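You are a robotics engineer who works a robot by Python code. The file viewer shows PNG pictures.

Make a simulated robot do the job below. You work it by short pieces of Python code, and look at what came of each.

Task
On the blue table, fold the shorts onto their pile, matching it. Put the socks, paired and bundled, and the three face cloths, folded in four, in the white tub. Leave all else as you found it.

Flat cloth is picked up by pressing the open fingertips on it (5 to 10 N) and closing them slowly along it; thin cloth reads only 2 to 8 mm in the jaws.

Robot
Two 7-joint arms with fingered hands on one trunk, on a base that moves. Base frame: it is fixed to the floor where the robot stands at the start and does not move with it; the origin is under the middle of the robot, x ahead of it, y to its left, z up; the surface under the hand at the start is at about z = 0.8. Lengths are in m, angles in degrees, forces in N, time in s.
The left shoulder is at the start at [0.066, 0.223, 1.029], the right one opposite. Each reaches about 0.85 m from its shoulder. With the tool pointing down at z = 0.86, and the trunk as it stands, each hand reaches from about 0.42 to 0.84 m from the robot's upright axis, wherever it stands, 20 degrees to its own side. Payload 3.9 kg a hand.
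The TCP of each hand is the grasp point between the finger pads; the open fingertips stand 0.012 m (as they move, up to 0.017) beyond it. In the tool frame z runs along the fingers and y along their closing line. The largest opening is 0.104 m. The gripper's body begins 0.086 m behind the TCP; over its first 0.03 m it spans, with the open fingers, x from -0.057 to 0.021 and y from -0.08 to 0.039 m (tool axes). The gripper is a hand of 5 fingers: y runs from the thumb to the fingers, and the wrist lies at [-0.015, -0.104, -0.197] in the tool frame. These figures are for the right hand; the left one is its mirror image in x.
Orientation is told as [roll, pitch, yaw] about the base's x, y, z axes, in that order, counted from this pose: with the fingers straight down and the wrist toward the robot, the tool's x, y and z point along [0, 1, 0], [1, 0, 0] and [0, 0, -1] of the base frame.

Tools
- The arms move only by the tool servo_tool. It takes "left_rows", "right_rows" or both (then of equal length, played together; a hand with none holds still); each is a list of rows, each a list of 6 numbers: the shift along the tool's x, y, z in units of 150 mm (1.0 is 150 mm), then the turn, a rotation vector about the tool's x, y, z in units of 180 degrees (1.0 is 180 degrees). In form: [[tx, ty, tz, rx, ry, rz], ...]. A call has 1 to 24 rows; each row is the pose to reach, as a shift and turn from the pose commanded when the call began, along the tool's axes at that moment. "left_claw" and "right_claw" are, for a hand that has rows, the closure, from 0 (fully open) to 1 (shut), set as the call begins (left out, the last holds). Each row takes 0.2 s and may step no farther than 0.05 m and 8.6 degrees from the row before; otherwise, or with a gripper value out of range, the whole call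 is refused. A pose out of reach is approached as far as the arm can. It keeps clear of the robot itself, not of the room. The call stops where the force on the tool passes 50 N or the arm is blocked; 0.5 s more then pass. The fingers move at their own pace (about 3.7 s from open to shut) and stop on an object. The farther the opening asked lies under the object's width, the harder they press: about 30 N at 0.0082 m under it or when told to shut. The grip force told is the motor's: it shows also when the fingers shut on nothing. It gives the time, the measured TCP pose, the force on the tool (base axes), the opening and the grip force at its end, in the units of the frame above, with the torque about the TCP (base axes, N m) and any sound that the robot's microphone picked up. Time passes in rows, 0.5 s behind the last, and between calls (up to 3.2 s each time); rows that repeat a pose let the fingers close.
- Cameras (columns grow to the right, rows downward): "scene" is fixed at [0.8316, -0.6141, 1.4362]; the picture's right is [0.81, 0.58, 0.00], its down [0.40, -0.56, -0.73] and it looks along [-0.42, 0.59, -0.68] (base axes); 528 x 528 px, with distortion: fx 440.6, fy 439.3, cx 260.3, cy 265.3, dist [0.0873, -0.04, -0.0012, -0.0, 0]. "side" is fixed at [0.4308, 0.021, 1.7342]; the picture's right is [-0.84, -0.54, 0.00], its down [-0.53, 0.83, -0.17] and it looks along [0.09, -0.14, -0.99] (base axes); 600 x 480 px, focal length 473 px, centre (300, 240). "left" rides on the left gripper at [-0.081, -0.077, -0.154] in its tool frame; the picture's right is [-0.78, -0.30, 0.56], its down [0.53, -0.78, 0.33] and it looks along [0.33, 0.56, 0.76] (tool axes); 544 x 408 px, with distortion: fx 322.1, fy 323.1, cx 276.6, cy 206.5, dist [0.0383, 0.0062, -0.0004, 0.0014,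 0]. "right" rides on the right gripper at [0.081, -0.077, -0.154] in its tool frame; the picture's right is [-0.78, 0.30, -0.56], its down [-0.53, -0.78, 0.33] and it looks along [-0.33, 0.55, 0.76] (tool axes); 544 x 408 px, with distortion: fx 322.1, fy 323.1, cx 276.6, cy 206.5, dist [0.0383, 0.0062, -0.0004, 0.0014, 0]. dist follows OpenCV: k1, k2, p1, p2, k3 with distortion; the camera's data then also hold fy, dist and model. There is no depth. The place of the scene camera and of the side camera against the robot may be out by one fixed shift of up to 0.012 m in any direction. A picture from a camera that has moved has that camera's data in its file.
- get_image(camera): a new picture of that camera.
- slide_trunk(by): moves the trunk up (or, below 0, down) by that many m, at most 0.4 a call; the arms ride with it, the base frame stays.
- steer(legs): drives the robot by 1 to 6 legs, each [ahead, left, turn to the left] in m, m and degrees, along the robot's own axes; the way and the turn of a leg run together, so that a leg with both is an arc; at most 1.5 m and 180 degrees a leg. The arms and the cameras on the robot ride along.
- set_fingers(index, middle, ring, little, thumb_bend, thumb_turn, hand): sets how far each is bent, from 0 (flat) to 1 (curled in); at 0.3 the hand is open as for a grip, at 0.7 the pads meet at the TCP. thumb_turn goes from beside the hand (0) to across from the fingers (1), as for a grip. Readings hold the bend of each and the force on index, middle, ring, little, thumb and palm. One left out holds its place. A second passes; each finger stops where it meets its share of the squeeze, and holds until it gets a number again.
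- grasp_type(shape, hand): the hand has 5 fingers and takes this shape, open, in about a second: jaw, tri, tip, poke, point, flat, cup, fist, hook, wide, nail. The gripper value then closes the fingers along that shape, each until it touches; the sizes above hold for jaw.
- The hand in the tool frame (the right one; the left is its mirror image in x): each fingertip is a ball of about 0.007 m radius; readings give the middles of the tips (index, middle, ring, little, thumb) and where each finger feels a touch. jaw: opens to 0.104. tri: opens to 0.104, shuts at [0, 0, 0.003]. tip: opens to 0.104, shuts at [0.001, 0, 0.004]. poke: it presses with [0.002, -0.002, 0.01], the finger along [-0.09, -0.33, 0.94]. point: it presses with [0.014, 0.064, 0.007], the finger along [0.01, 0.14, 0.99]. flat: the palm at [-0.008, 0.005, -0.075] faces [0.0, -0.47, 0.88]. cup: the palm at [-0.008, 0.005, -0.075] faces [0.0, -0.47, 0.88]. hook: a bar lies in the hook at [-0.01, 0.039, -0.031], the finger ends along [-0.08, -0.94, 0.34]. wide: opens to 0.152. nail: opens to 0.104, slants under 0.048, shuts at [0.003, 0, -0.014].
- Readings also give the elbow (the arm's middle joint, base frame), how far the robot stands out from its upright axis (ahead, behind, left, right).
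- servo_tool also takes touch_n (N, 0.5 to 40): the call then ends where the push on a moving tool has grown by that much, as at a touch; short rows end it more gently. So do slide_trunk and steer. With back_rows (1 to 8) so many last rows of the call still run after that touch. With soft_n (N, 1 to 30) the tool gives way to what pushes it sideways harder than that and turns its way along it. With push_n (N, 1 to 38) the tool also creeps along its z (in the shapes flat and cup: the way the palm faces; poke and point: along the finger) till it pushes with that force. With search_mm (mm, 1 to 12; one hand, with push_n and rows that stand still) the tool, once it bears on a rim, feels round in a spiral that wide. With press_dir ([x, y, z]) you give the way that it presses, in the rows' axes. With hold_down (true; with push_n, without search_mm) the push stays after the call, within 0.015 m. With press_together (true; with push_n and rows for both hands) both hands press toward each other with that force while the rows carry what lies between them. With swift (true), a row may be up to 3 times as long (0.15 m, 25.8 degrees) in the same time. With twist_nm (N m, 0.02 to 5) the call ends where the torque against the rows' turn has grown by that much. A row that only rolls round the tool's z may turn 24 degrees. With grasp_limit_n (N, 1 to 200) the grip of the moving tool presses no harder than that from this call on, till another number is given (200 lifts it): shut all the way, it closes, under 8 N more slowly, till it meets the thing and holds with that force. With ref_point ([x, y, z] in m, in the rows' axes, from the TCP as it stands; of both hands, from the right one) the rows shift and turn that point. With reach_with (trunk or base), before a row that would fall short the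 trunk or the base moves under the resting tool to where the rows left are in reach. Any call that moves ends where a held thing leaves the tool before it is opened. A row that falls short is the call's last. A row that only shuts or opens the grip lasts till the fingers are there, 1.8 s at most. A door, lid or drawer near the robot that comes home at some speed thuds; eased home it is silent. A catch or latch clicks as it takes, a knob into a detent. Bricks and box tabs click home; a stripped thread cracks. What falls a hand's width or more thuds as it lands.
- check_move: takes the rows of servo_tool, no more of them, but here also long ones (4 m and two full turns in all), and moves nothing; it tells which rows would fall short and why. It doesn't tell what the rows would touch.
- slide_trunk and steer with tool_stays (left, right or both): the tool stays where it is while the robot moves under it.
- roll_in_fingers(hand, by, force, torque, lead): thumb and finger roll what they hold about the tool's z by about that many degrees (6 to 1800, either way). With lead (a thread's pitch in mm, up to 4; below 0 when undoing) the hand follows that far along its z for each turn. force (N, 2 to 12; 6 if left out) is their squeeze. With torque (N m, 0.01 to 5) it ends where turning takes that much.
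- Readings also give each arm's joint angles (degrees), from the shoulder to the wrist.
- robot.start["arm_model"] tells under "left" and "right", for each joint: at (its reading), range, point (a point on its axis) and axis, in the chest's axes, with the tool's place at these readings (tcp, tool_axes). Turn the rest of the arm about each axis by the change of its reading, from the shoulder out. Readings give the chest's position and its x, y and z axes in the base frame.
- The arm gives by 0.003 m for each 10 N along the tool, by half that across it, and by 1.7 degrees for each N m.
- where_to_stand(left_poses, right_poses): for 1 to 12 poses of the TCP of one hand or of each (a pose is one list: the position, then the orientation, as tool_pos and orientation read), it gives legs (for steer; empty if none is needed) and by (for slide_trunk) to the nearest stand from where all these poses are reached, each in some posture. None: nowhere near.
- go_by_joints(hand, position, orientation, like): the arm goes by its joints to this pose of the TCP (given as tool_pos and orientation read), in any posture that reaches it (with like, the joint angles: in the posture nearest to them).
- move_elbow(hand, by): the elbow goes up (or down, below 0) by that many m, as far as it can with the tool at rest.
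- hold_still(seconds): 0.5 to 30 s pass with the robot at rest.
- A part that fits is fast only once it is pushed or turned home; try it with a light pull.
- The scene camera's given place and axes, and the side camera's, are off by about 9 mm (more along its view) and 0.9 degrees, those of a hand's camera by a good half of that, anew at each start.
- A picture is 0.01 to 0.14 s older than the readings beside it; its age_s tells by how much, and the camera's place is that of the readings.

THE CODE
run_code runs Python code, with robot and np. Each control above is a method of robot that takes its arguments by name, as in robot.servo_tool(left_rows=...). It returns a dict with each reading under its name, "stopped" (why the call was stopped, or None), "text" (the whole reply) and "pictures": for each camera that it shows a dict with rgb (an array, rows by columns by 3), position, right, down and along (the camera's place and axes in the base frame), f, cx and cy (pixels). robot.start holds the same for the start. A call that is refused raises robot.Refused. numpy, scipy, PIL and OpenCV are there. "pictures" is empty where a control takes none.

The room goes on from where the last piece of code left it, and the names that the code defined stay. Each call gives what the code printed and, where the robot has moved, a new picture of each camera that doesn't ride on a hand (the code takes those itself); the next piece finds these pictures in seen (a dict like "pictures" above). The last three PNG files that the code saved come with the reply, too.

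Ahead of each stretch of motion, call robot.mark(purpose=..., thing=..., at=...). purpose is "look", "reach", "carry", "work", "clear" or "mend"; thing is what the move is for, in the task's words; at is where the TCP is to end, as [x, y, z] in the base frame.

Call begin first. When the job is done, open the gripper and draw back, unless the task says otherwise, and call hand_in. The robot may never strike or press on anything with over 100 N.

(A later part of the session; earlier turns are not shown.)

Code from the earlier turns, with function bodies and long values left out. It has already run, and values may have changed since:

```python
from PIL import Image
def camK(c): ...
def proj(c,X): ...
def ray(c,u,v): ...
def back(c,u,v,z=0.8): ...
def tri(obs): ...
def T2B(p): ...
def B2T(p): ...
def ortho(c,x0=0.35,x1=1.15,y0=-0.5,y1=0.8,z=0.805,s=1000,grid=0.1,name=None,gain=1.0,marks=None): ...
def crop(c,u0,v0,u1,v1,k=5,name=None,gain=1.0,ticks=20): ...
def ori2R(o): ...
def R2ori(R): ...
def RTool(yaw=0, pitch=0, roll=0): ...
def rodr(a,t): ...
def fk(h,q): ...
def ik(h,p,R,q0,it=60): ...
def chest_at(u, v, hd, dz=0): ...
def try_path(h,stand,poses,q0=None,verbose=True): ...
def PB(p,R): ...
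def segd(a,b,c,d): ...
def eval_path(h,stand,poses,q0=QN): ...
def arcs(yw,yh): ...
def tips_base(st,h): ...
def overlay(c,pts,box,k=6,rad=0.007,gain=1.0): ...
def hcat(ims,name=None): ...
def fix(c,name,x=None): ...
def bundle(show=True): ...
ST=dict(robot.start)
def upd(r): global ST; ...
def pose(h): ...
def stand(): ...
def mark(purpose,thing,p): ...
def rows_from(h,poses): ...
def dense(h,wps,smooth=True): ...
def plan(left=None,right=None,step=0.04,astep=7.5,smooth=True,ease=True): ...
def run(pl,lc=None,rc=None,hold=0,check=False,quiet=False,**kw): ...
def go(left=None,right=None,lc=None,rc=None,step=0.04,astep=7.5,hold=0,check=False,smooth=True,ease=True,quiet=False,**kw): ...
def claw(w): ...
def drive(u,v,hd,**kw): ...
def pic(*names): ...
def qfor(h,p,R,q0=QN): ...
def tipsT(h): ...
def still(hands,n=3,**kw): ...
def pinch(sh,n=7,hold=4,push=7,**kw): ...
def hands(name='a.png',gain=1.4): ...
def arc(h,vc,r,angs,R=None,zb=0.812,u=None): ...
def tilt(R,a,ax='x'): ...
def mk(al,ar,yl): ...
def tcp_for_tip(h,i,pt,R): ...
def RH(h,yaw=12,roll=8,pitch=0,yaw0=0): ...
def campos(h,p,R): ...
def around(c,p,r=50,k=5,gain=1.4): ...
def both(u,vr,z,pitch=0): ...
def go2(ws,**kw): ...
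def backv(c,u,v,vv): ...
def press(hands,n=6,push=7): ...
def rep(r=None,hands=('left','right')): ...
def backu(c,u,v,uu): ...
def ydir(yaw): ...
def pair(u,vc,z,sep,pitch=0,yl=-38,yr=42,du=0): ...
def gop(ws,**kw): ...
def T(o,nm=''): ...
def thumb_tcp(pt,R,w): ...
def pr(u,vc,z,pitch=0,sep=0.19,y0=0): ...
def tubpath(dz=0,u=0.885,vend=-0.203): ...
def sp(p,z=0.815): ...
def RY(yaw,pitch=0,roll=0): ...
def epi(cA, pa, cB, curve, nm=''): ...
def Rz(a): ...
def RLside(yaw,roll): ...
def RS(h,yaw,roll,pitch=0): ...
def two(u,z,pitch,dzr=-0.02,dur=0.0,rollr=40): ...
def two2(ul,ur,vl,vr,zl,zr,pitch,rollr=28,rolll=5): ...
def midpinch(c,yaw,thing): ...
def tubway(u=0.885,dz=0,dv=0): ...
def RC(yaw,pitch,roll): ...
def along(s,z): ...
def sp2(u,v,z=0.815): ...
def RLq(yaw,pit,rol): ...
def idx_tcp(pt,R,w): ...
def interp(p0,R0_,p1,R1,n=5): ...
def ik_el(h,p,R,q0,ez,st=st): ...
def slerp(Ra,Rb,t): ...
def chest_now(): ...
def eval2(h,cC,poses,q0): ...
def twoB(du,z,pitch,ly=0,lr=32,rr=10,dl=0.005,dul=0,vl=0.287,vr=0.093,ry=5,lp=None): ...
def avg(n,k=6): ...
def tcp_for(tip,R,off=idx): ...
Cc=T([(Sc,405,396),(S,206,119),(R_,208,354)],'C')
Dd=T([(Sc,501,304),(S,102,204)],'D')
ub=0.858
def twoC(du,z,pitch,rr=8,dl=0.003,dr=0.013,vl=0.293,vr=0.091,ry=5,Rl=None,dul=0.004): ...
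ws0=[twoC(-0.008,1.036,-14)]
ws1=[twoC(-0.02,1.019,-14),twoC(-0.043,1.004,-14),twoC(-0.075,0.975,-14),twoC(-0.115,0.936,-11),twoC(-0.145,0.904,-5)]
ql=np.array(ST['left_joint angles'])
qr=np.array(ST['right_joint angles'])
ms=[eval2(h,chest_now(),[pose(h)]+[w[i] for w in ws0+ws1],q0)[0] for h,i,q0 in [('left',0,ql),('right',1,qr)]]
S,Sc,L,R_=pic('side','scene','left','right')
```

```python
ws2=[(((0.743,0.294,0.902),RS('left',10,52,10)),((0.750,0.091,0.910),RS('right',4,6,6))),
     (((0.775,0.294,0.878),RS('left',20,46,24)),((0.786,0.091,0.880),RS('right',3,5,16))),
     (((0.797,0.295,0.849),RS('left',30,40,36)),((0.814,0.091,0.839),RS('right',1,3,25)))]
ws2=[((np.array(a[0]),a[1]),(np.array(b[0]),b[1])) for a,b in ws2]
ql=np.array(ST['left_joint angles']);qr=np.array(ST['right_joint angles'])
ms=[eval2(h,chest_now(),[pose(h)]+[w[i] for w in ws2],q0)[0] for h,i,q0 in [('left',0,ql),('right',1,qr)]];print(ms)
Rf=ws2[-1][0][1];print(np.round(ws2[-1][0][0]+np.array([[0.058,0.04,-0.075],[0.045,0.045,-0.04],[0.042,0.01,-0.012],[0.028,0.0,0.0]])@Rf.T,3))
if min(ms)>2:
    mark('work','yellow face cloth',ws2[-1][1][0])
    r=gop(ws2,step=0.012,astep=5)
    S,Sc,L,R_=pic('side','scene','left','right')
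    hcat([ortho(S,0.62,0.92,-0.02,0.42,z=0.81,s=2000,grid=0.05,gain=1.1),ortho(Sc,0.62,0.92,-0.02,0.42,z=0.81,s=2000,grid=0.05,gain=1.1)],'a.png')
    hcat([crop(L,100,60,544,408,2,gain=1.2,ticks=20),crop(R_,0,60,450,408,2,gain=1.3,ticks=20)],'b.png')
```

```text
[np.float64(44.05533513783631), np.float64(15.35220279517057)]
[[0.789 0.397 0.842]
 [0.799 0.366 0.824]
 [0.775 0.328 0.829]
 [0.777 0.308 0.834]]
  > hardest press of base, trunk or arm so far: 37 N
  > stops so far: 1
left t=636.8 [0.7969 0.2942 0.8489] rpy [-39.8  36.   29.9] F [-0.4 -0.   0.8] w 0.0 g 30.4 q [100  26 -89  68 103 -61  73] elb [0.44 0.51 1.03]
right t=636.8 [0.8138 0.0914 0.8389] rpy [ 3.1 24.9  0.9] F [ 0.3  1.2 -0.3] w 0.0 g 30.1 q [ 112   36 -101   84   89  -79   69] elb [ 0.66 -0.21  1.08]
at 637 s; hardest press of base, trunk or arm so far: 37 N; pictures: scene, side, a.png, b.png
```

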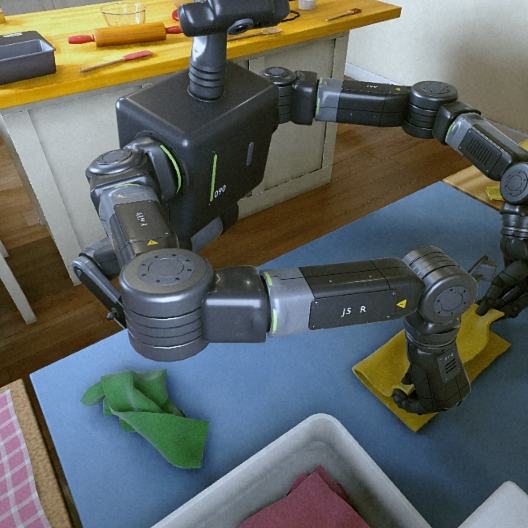

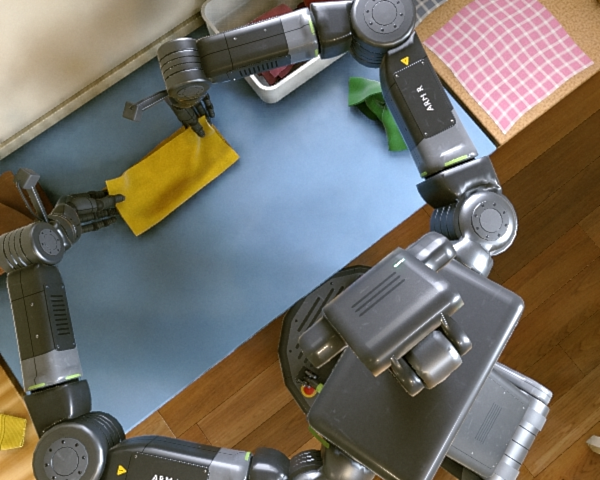

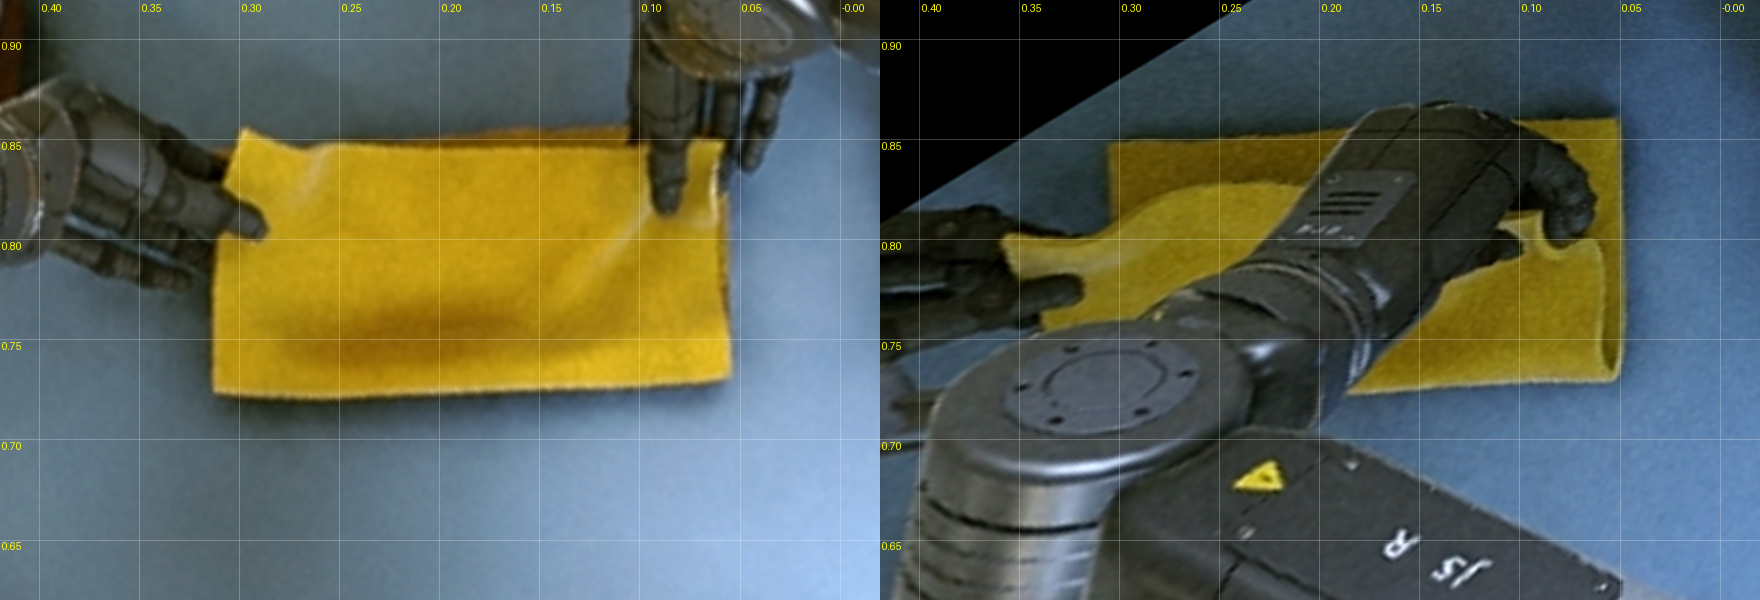

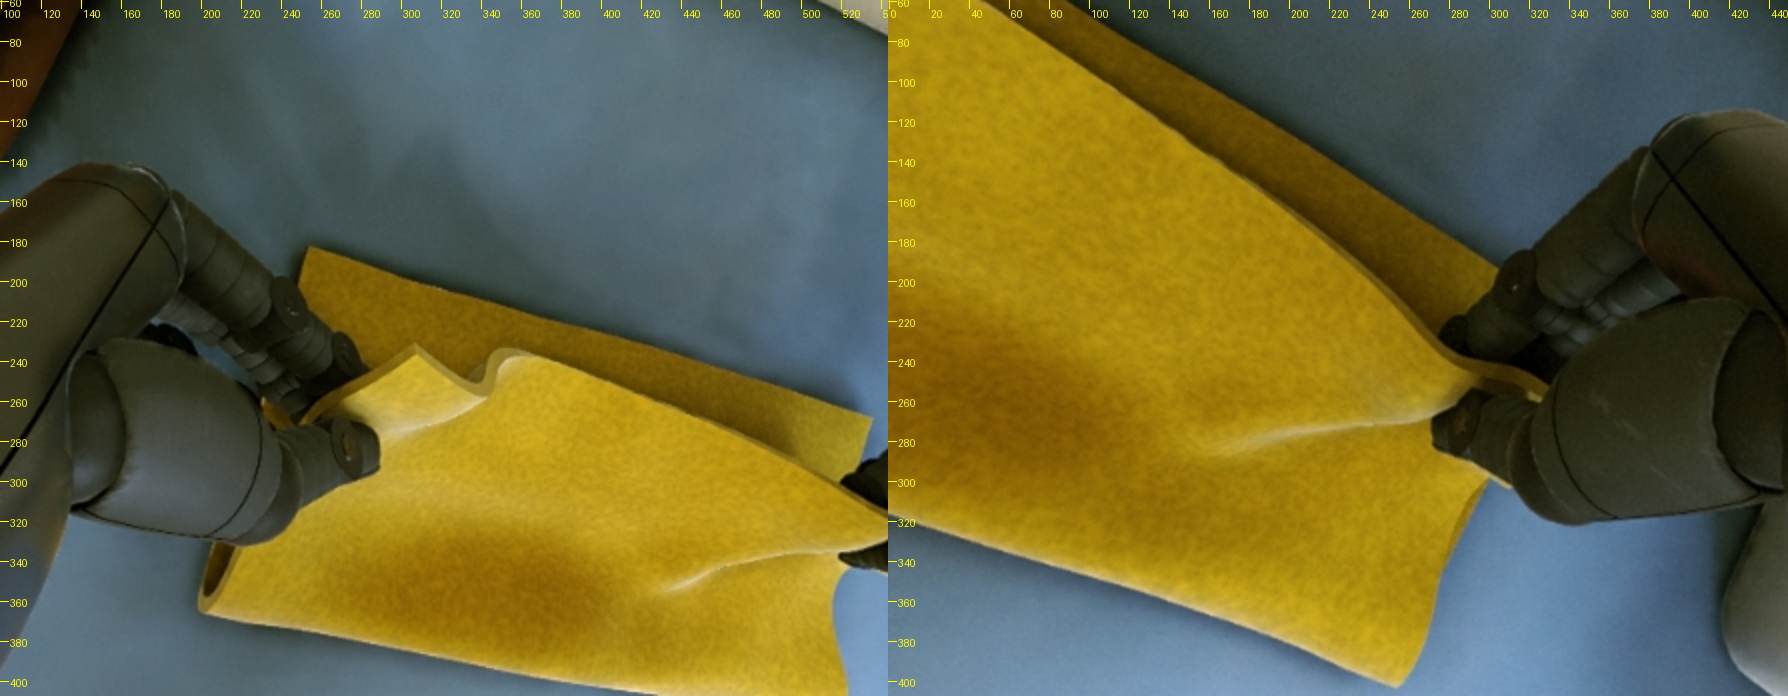

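```python
pl0,Rl0=pose('left');pr0,Rr0=pose('right')
mark('clear','yellow face cloth',pl0+np.array([0.0,0.08,0.09]))
go(left=[(pl0+np.array([0,0.001,0.004]),Rl0)],lc=claw(0.024),hold=4,quiet=True)
go(left=[(pl0+np.array([0.004,0.042,0.008]),Rl0)],step=0.012,quiet=True)
mark('clear','yellow face cloth',pr0+np.array([0.07,0,0.09]))
go(left=[((0.785,0.365,0.90),RS('left',20,32,22))],right=[(pr0+np.array([0.002,0,0.004]),Rr0)],rc=claw(0.04),step=0.012,hold=1,quiet=True)
Rl2=RS('left',0,15,0)
r=gop([(((0.77,0.385,0.93),RS('left',10,24,10)),(pr0+[0.025,0,0.006],Rr0)),(((0.755,0.40,0.955),Rl2),(pr0+[0.056,0,0.022],Rr0)),(((0.75,0.41,0.965),Rl2),(pr0+[0.05,0.0,0.09],RS('right',20,4,10)))],step=0.02)
```

```text
> hardest press of base, trunk or arm so far: 37 N
  > stops so far: 1
left t=643.3 [0.7503 0.4096 0.9652] rpy [-15.1   0.2   0.2] F [ 0.3 -0.2  0.8] w 0.0274 g 0.0 q [112  42 -85  82  95 -64  27] elb [0.36 0.56 1.08]
right t=643.3 [0.864  0.0915 0.929 ] rpy [ 4.1 10.2 20.2] F [ 0.4  0.6 -0.2] w 0.0407 g 0.1 q [118  38 -97  81  87 -73  46] elb [ 0.65 -0.22  1.11]
at 643 s; hardest press of base, trunk or arm so far: 37 N; pictures: scene, side
```

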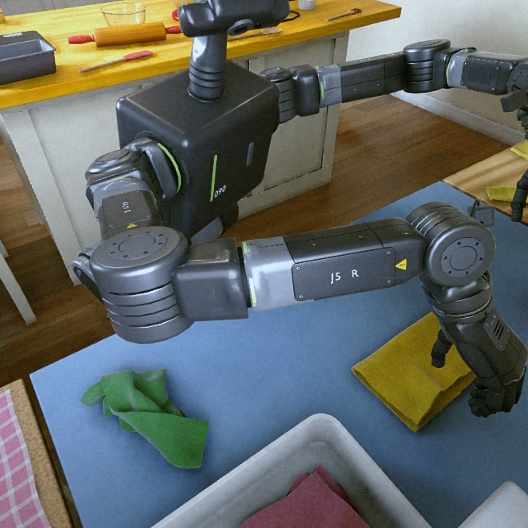

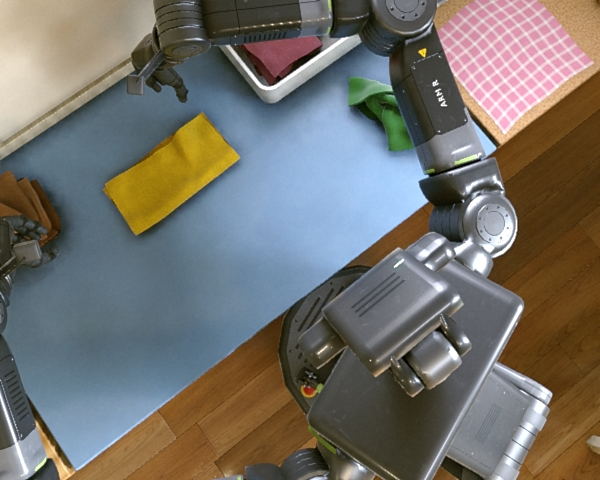

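```python
S,Sc,L,R_=pic('side','scene','left','right')
hcat([ortho(S,0.66,0.92,-0.02,0.38,z=0.81,s=2200,grid=0.05,gain=1.1),ortho(Sc,0.66,0.92,-0.02,0.38,z=0.81,s=2200,grid=0.05,gain=1.1)],'a.png')
hcat([ortho(L,0.66,0.92,-0.02,0.38,z=0.81,s=2200,grid=0.05,gain=1.3),ortho(R_,0.66,0.92,-0.02,0.38,z=0.81,s=2200,grid=0.05,gain=1.3)],'b.png')
```

```text
at 643 s; hardest press of base, trunk or arm so far: 37 N; pictures: a.png, b.png
```

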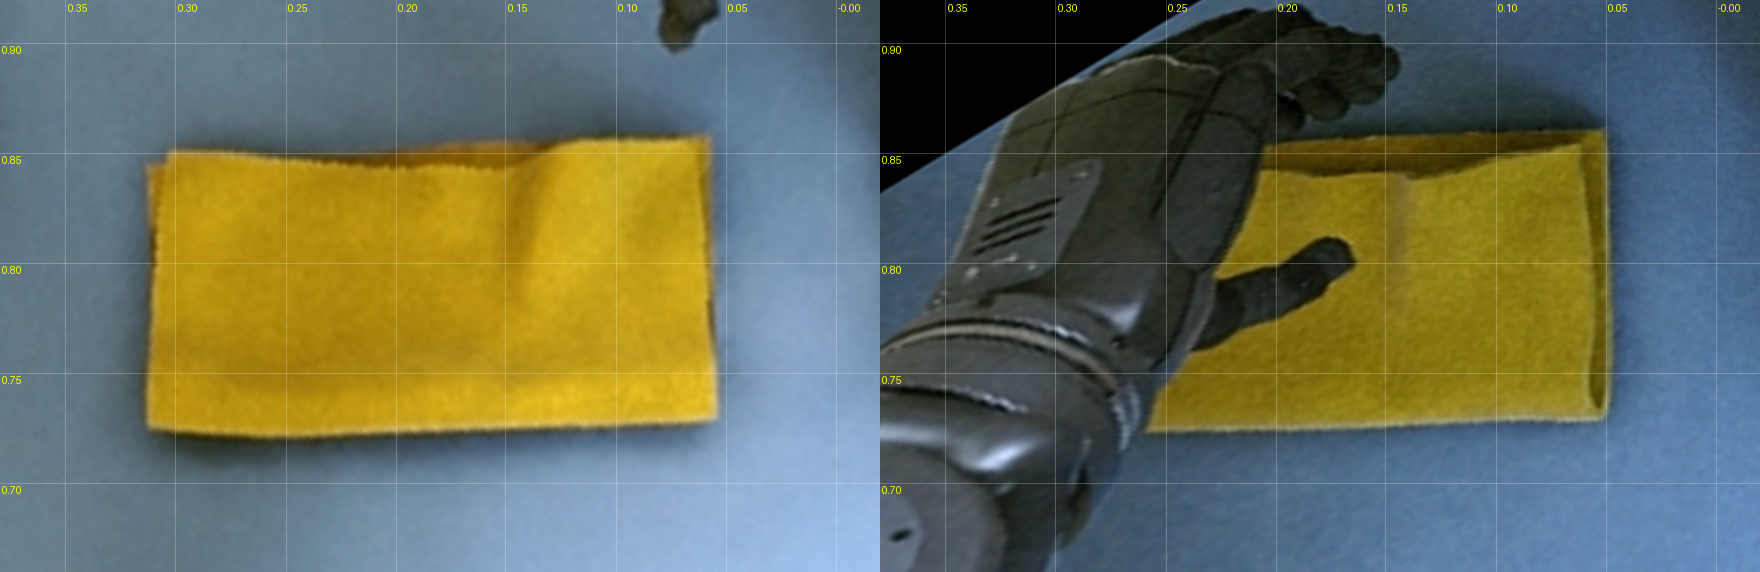

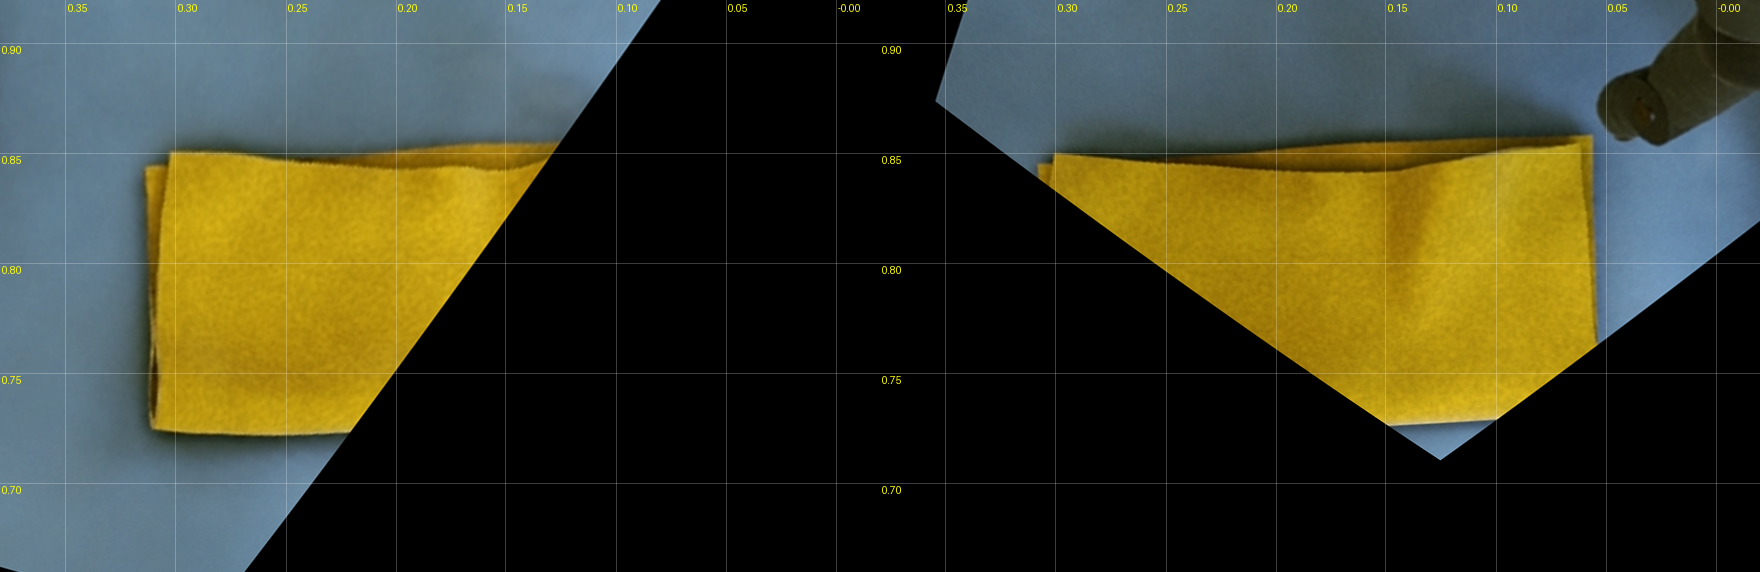

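```python
import inspect
print(pose('left')); print(pose('right')); print(stand())
```

```text
(array([0.75033933, 0.40961009, 0.9652    ]), array([[-0.00427945,  0.99998782, -0.00246078],
       [ 0.96546357,  0.00349063, -0.26051469],
       [-0.26050292, -0.00349065, -0.96546675]]))
(array([0.86402182, 0.09151392, 0.929     ]), array([[-0.33253215,  0.92366071, -0.19045541],
       [ 0.94046307,  0.33984097,  0.0061093 ],
       [ 0.07036747, -0.17708474, -0.98167684]]))
(np.float64(0.2058431789164568), np.float64(0.05192808193615046), 19.7)
at 643 s; hardest press of base, trunk or arm so far: 37 N; pictures: none, as the robot has not moved
```

```python
Sd,Sc,L,R_=pic('side','scene','left','right')
a=ortho(Sd,0.43,1.05,-0.4,0.66,z=0.808,s=1000,grid=0.1,gain=1.2)
a.save('o1.png')
hcat([Image.fromarray(Sc['rgb']),Image.fromarray(L['rgb']),Image.fromarray(R_['rgb'])],'o2.png')
b=ortho(Sc,0.65,0.95,0.0,0.38,z=0.81,s=2000,grid=0.05,gain=1.2)
c2=ortho(Sd,0.65,0.95,0.0,0.38,z=0.81,s=2000,grid=0.05,gain=1.2)
hcat([b,c2],'o3.png')
```

```text
at 643 s; hardest press of base, trunk or arm so far: 37 N; pictures: o1.png, o2.png, o3.png
```

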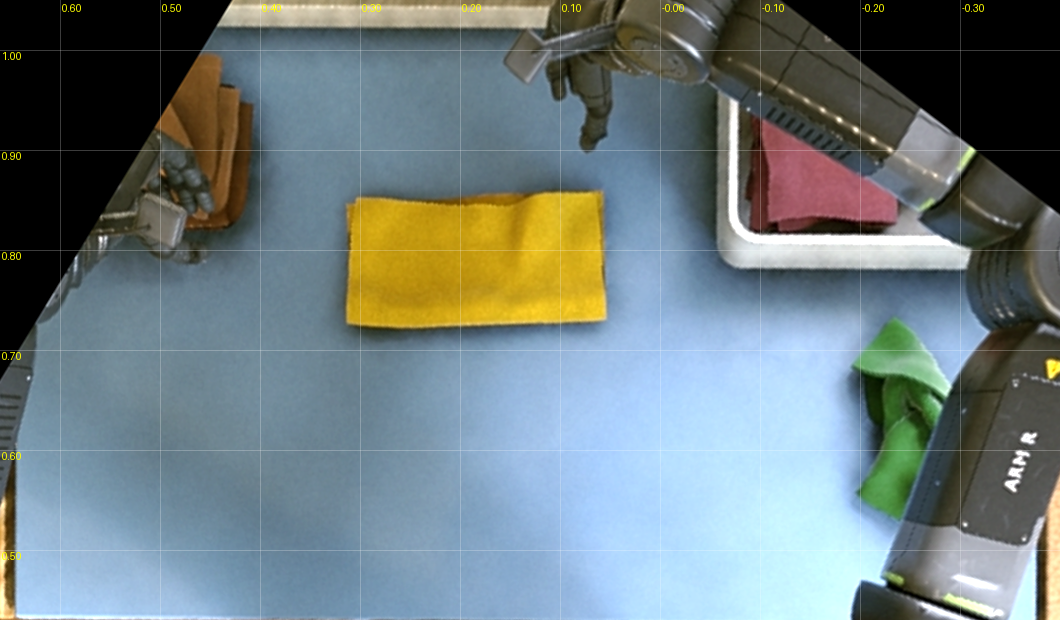

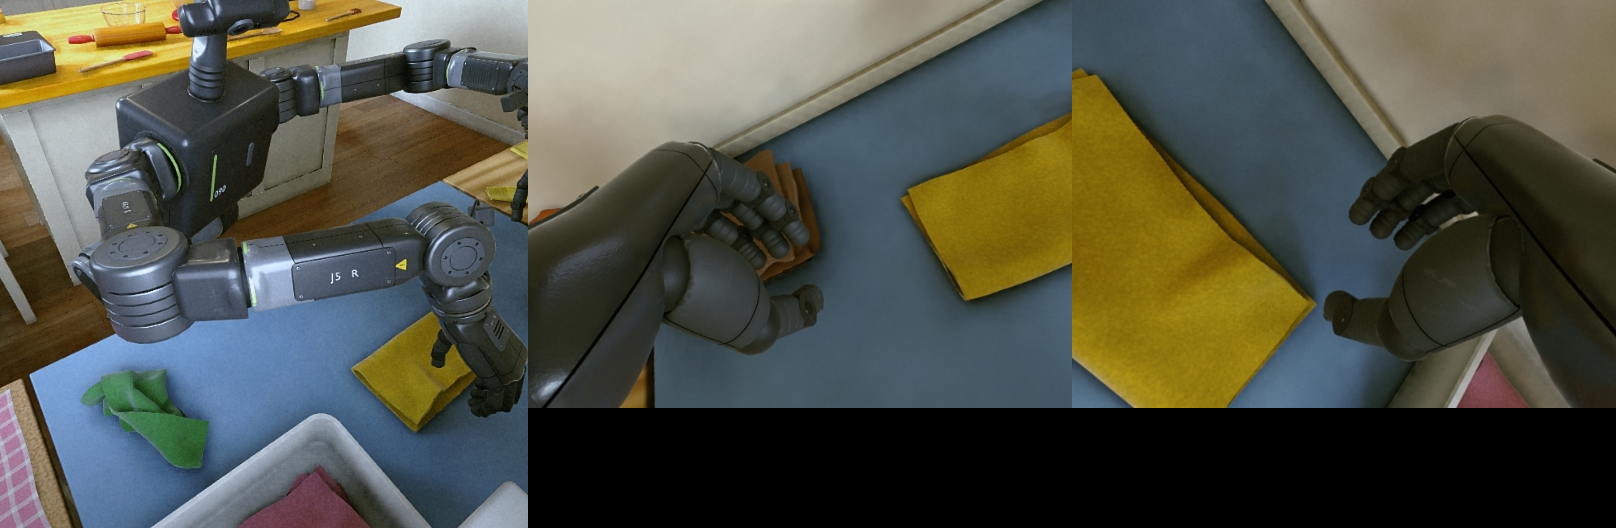

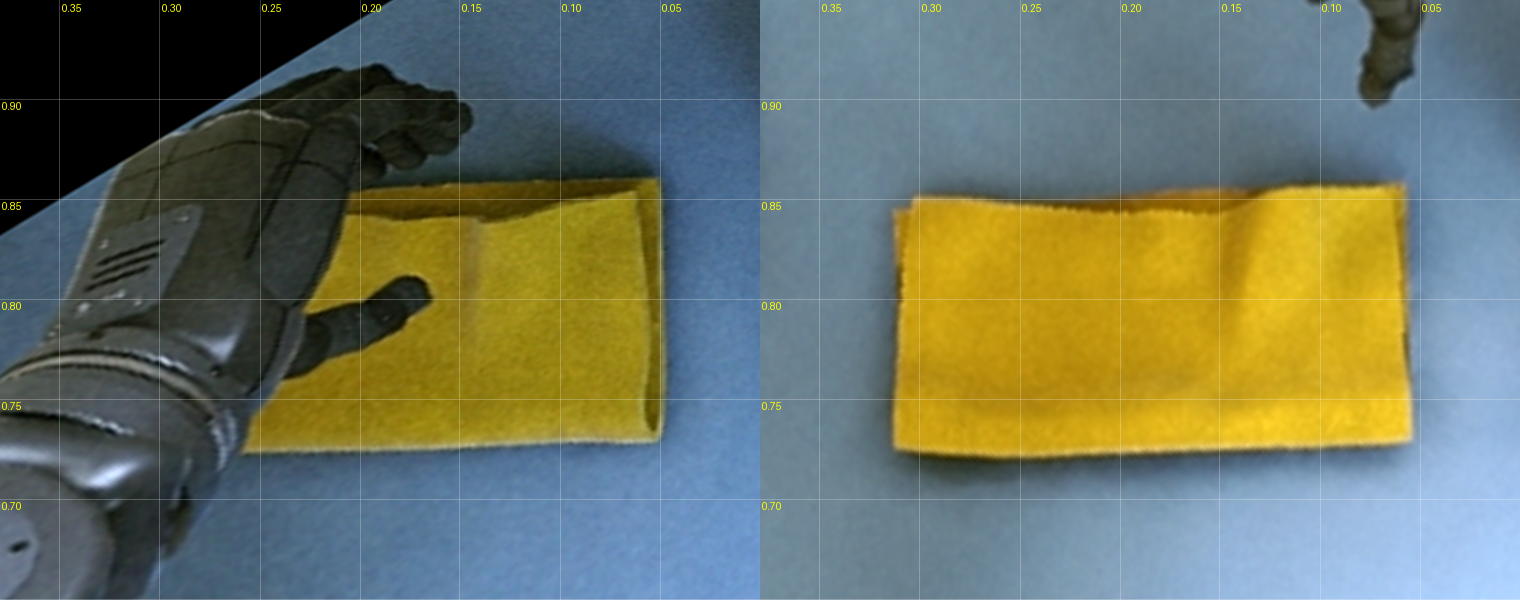

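```python
q0=ST['right_joint angles']
poses=[((0.80,0.20,0.90),RTool(70)),((0.785,0.267,0.8165),RTool(90)),((0.787,0.21,0.90),RTool(90,-10)),((0.79,0.13,0.845),RTool(90,-25)),((0.79,0.06,0.85),RTool(90,-20)),((0.79,0.13,0.824),RTool(90)),((0.85,-0.1,0.96),RTool(90)),((0.89,-0.155,0.85),RTool(90))]
o=eval2('right',chest_now(),[(np.array(p),R) for p,R in poses],q0)
print(o[0]); 
for a,b in zip(o[1],o[2]): print(np.round(a,2).tolist(),np.round(b))
```

```text
20.328299318690185
[[0.32, -0.07, 1.03], [0.35, -0.13, 1.03], [0.44, -0.15, 1.04], [0.67, -0.18, 1.05], [0.72, -0.1, 1.06], [0.78, 0.1, 1.1], [0.79, 0.13, 1.05]] [104.  32. -82.  85.  89. -63.   3.]
[[0.32, -0.07, 1.03], [0.35, -0.13, 1.03], [0.44, -0.13, 1.02], [0.67, -0.11, 0.98], [0.73, -0.03, 0.99], [0.8, 0.16, 1.01], [0.8, 0.2, 0.97]] [ 91.  19. -76.  70.  92. -63. -24.]
[[0.32, -0.07, 1.03], [0.35, -0.13, 1.03], [0.44, -0.15, 1.02], [0.67, -0.18, 0.99], [0.72, -0.11, 1.01], [0.8, 0.07, 1.08], [0.8, 0.11, 1.04]] [ 90.  32. -64.  83.  96. -65. -25.]
[[0.32, -0.07, 1.03], [0.35, -0.13, 1.03], [0.42, -0.18, 0.99], [0.62, -0.27, 0.91], [0.69, -0.21, 0.93], [0.8, -0.05, 0.98], [0.8, 0.0, 0.95]] [ 67.  46. -48.  92. 106. -56. -44.]
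[[0.32, -0.07, 1.03], [0.35, -0.13, 1.03], [0.42, -0.19, 1.0], [0.6, -0.31, 0.92], [0.67, -0.25, 0.94], [0.8, -0.11, 1.0], [0.8, -0.06, 0.97]] [ 63.  53. -41.  94. 107. -64. -45.]
[[0.32, -0.07, 1.03], [0.35, -0.13, 1.03], [0.44, -0.16, 1.0], [0.65, -0.22, 0.95], [0.71, -0.15, 0.97], [0.8, 0.03, 1.02], [0.8, 0.06, 0.98]] [ 80.  38. -59.  87.  90. -73. -28.]
[[0.32, -0.07, 1.03], [0.35, -0.13, 1.03], [0.42, -0.19, 1.03], [0.62, -0.32, 1.03], [0.7, -0.29, 1.07], [0.86, -0.2, 1.16], [0.86, -0.17, 1.11]] [ 98.  58. -59.  71. 110. -95. -52.]
[[0.32, -0.07, 1.03], [0.35, -0.13, 1.03], [0.42, -0.19, 1.02], [0.61, -0.32, 1.0], [0.71, -0.31, 1.01], [0.9, -0.26, 1.05], [0.9, -0.23, 1.0]] [ 87.  58. -60.  57. 109. -89. -71.]
at 643 s; hardest press of base, trunk or arm so far: 37 N; pictures: none, as the robot has not moved
```

```python
mark('reach','yellow face cloth',(0.785,0.267,0.817))
go(right=[((0.825,0.17,0.925),RTool(52)),((0.788,0.255,0.88),RTool(86)),((0.785,0.267,0.824),RTool(90))],rc=claw(0.044),step=0.035)
print(tipsT('right'))
Sd,L,R_=pic('side','left','right')
hcat([ortho(Sd,0.65,0.95,0.0,0.38,z=0.81,s=1500,grid=0.05,gain=1.2),around(L,(0.785,0.28,0.81),90,3),around(R_,(0.785,0.28,0.81),90,3)],'o1.png')
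```

```text
> hardest press of base, trunk or arm so far: 37 N
  > stops so far: 1
right t=646.3 [0.7846 0.268  0.8243] rpy [ 0.1  0.3 90.3] F [ 0.2  0.4 -0.2] w 0.0437 g 0.1 q [ 99  20 -88  70 102 -57 -25] elb [ 0.67 -0.11  1.02]
[[0.77882938 0.29731025 0.81925591]
 [0.79583452 0.29650123 0.81963095]
 [0.81173798 0.29751001 0.82449841]
 [0.82734843 0.2993513  0.83586211]
 [0.78494288 0.23795006 0.82105678]]
at 646 s; hardest press of base, trunk or arm so far: 37 N; pictures: scene, side, o1.png
```

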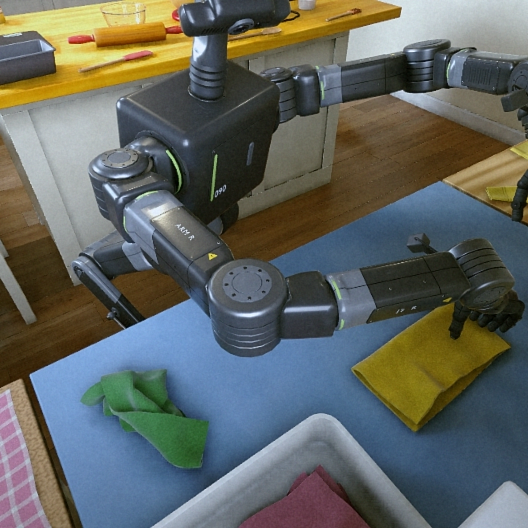

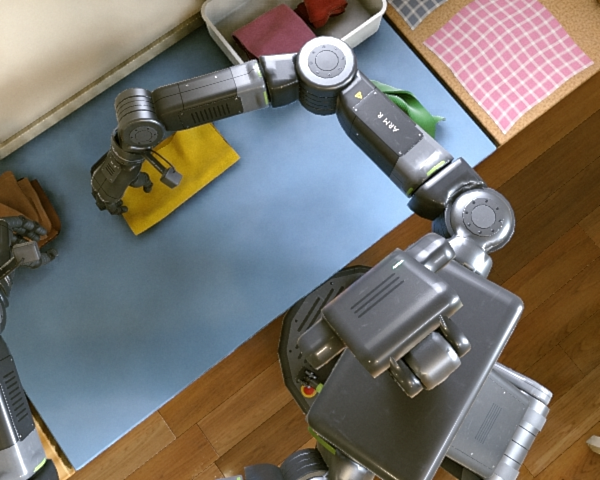

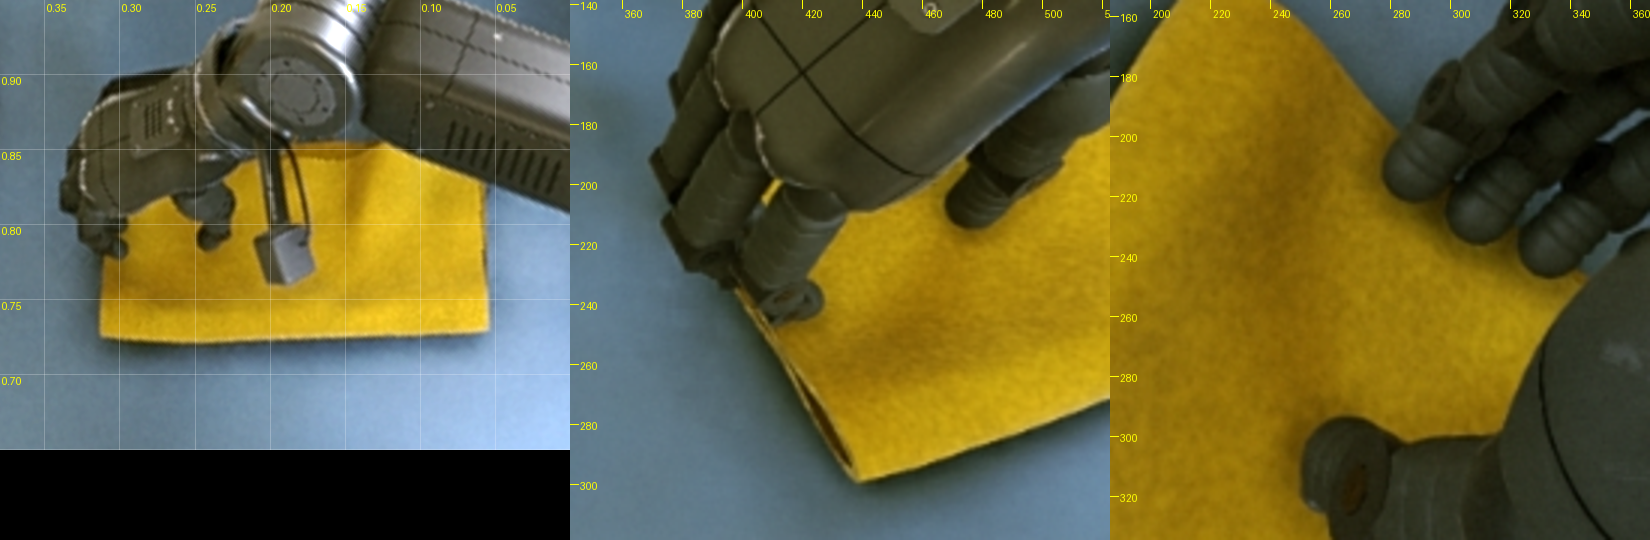

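```python
press(['right'],5,8)
pinch({'right':(0,0,0)},n=1,hold=1,push=8)
Sd,L,R_,Sc=pic('side','left','right','scene')
hcat([ortho(Sd,0.65,0.95,0.0,0.38,z=0.81,s=1500,grid=0.05,gain=1.2),around(L,(0.785,0.28,0.81),90,3),around(R_,(0.785,0.28,0.81),90,3)],'o1.png')
around(Sc,(0.785,0.19,0.81),100,4).save('o2.png')
```

```text
> hardest press of base, trunk or arm so far: 37 N
  > stops so far: 1
right t=647.6 [0.7848 0.268  0.8168] rpy [ 0.   0.  90.2] F [-0.4  0.1  7.1] w 0.0441 g 0.0 q [ 98  20 -87  70 102 -56 -25] elb [ 0.67 -0.11  1.01]
  > hardest press of base, trunk or arm so far: 37 N
  > stops so far: 1
right t=650.6 [0.7855 0.2683 0.8177] rpy [-0.2 -0.2 90.1] F [1.1 0.9 8.7] w 0.0 g 30.0 q [ 98  20 -87  70 101 -56 -25] elb [ 0.67 -0.11  1.01]
at 651 s; hardest press of base, trunk or arm so far: 37 N; pictures: scene, side, o1.png, o2.png
```

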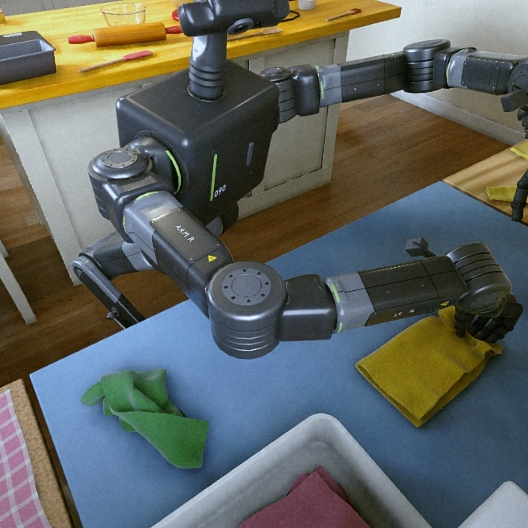

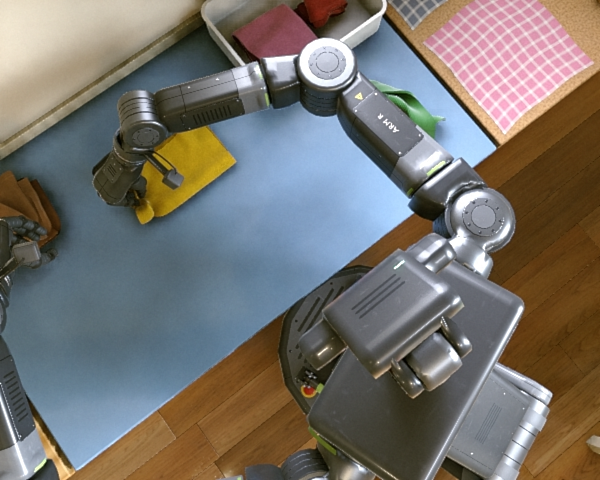

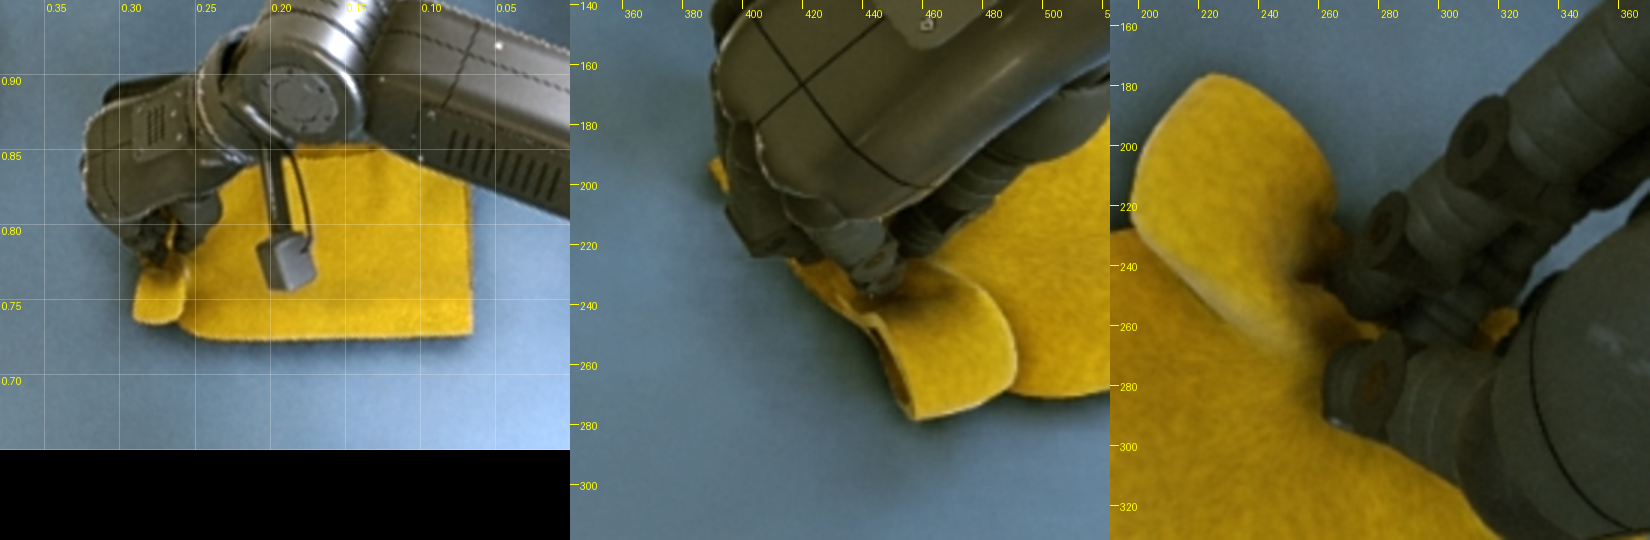

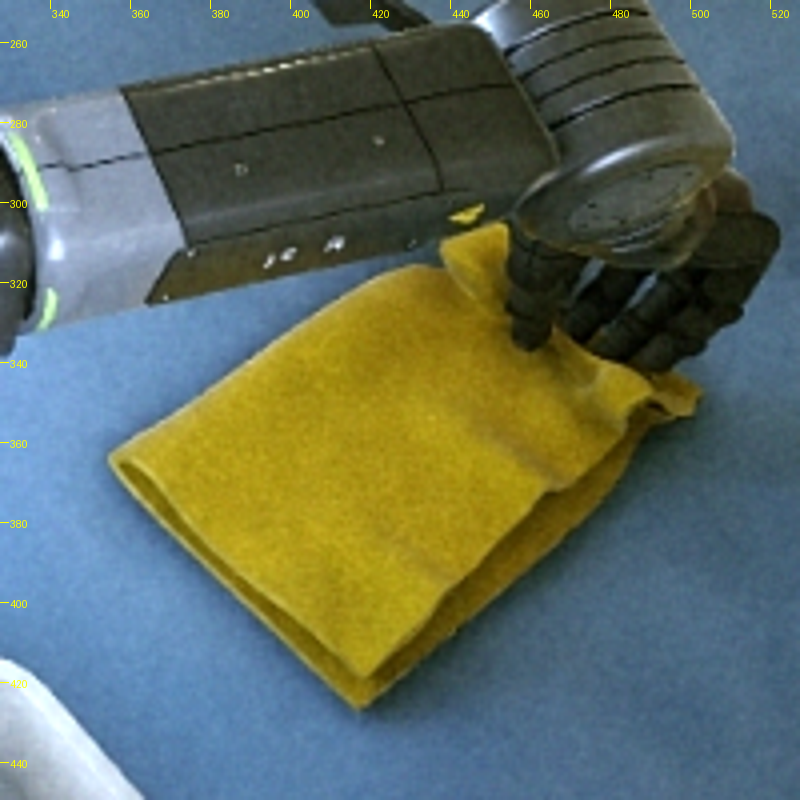

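```python
mark('work','yellow face cloth',(0.789,0.13,0.853))
go(right=[((0.785,0.259,0.845),RTool(90,-2)),((0.786,0.225,0.881),RTool(90,-8)),((0.787,0.18,0.889),RTool(90,-16)),((0.788,0.147,0.874),RTool(90,-22)),((0.789,0.13,0.853),RTool(90,-24))],step=0.018)
Sd,L,R_,Sc=pic('side','left','right','scene')
hcat([ortho(Sd,0.65,0.95,0.0,0.38,z=0.81,s=1500,grid=0.05,gain=1.2),around(L,(0.785,0.16,0.82),70,4),around(R_,(0.785,0.16,0.82),120,2)],'o1.png')
around(Sc,(0.785,0.14,0.81),80,5).save('o2.png')
```

```text
> hardest press of base, trunk or arm so far: 37 N
  > stops so far: 1
right t=653.5 [0.7884 0.1282 0.8486] rpy [  0.1 -23.8  89.9] F [-0.5  1.1  0. ] w 0.0 g 29.8 q [ 82  52 -71  92 119 -45 -47] elb [ 0.62 -0.29  0.97]
at 654 s; hardest press of base, trunk or arm so far: 37 N; pictures: scene, side, o1.png, o2.png
```

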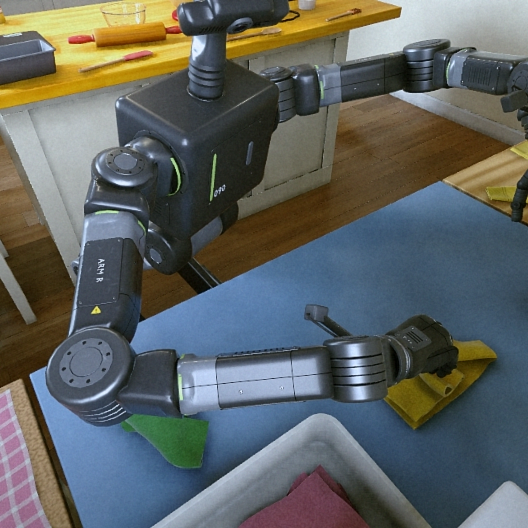

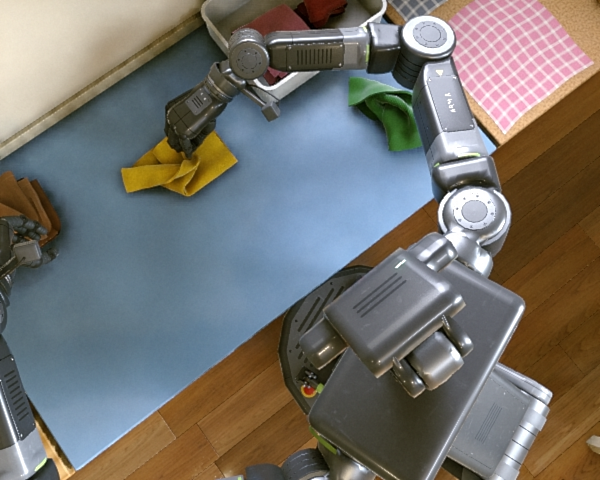

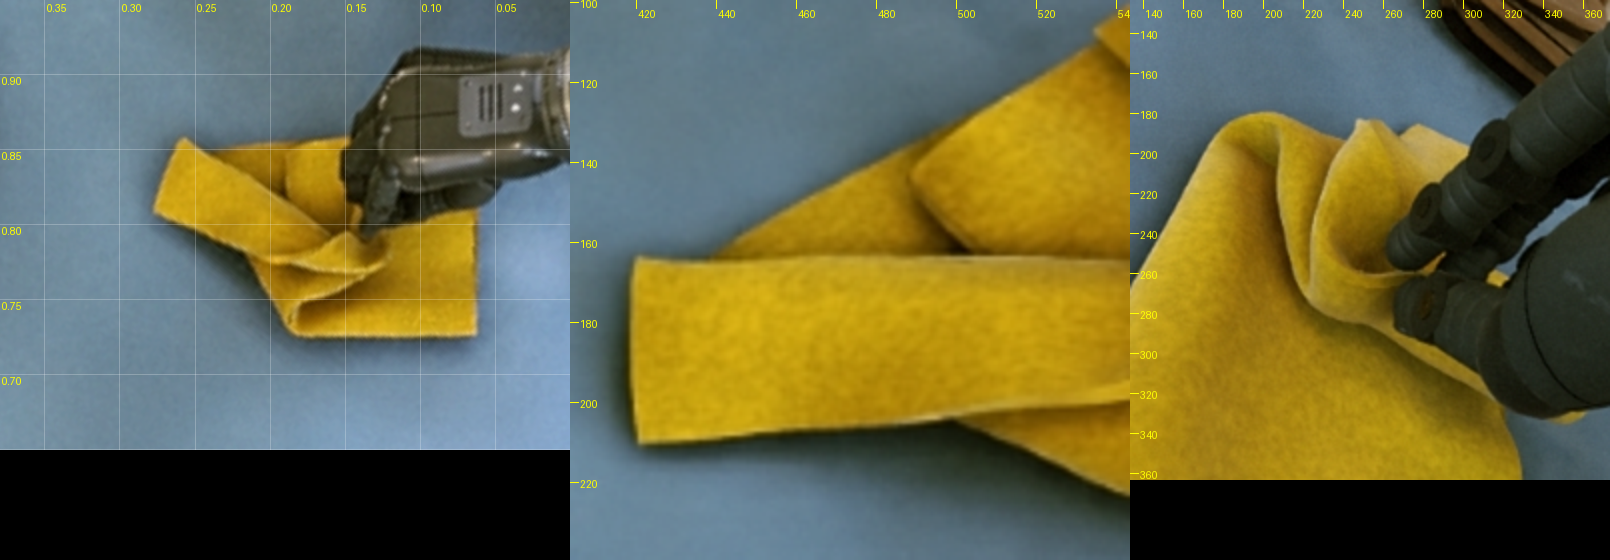

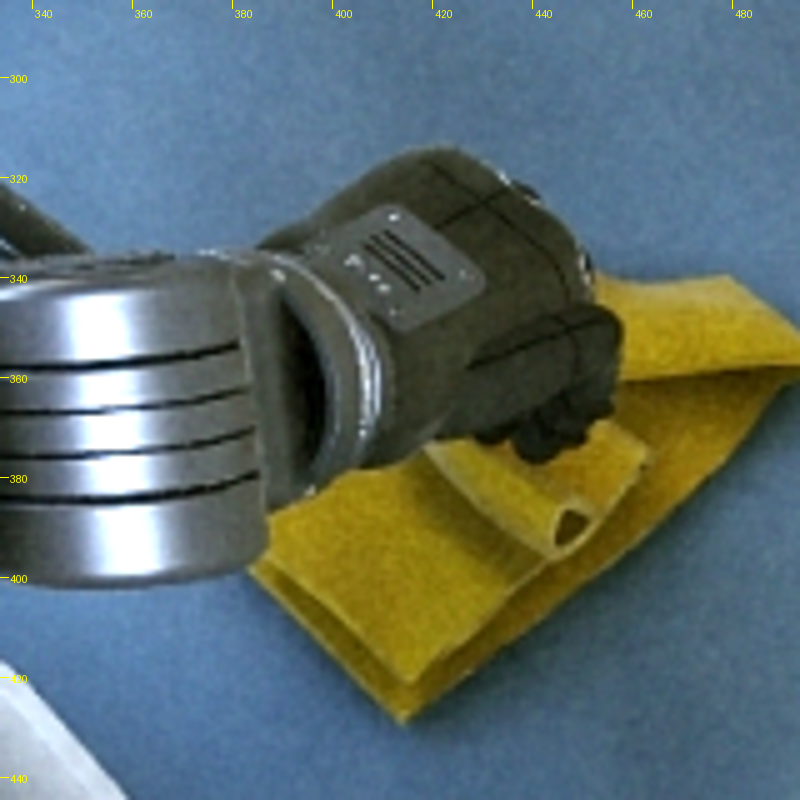

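```python
mark('mend','yellow face cloth',(0.785,0.268,0.85))
go(right=[((0.788,0.15,0.872),RTool(90,-20)),((0.787,0.185,0.884),RTool(90,-14)),((0.786,0.232,0.876),RTool(90,-6)),((0.785,0.268,0.85),RTool(90,0))],step=0.022)
Sd,L,R_,Sc=pic('side','left','right','scene')
hcat([ortho(Sd,0.65,0.95,0.0,0.38,z=0.81,s=1500,grid=0.05,gain=1.2),around(L,(0.785,0.26,0.82),90,3),around(R_,(0.785,0.27,0.82),120,2)],'o1.png')
around(Sc,(0.785,0.2,0.81),100,4).save('o2.png')
```

```text
> hardest press of base, trunk or arm so far: 37 N
  > stops so far: 1
right t=656.5 [0.7858 0.2684 0.8501] rpy [ 0.   0.2 90.1] F [0.4 0.8 0.2] w 0.0 g 30.1 q [100  20 -85  70 102 -60 -24] elb [ 0.67 -0.11  1.03]
at 657 s; hardest press of base, trunk or arm so far: 37 N; pictures: scene, side, o1.png, o2.png
```

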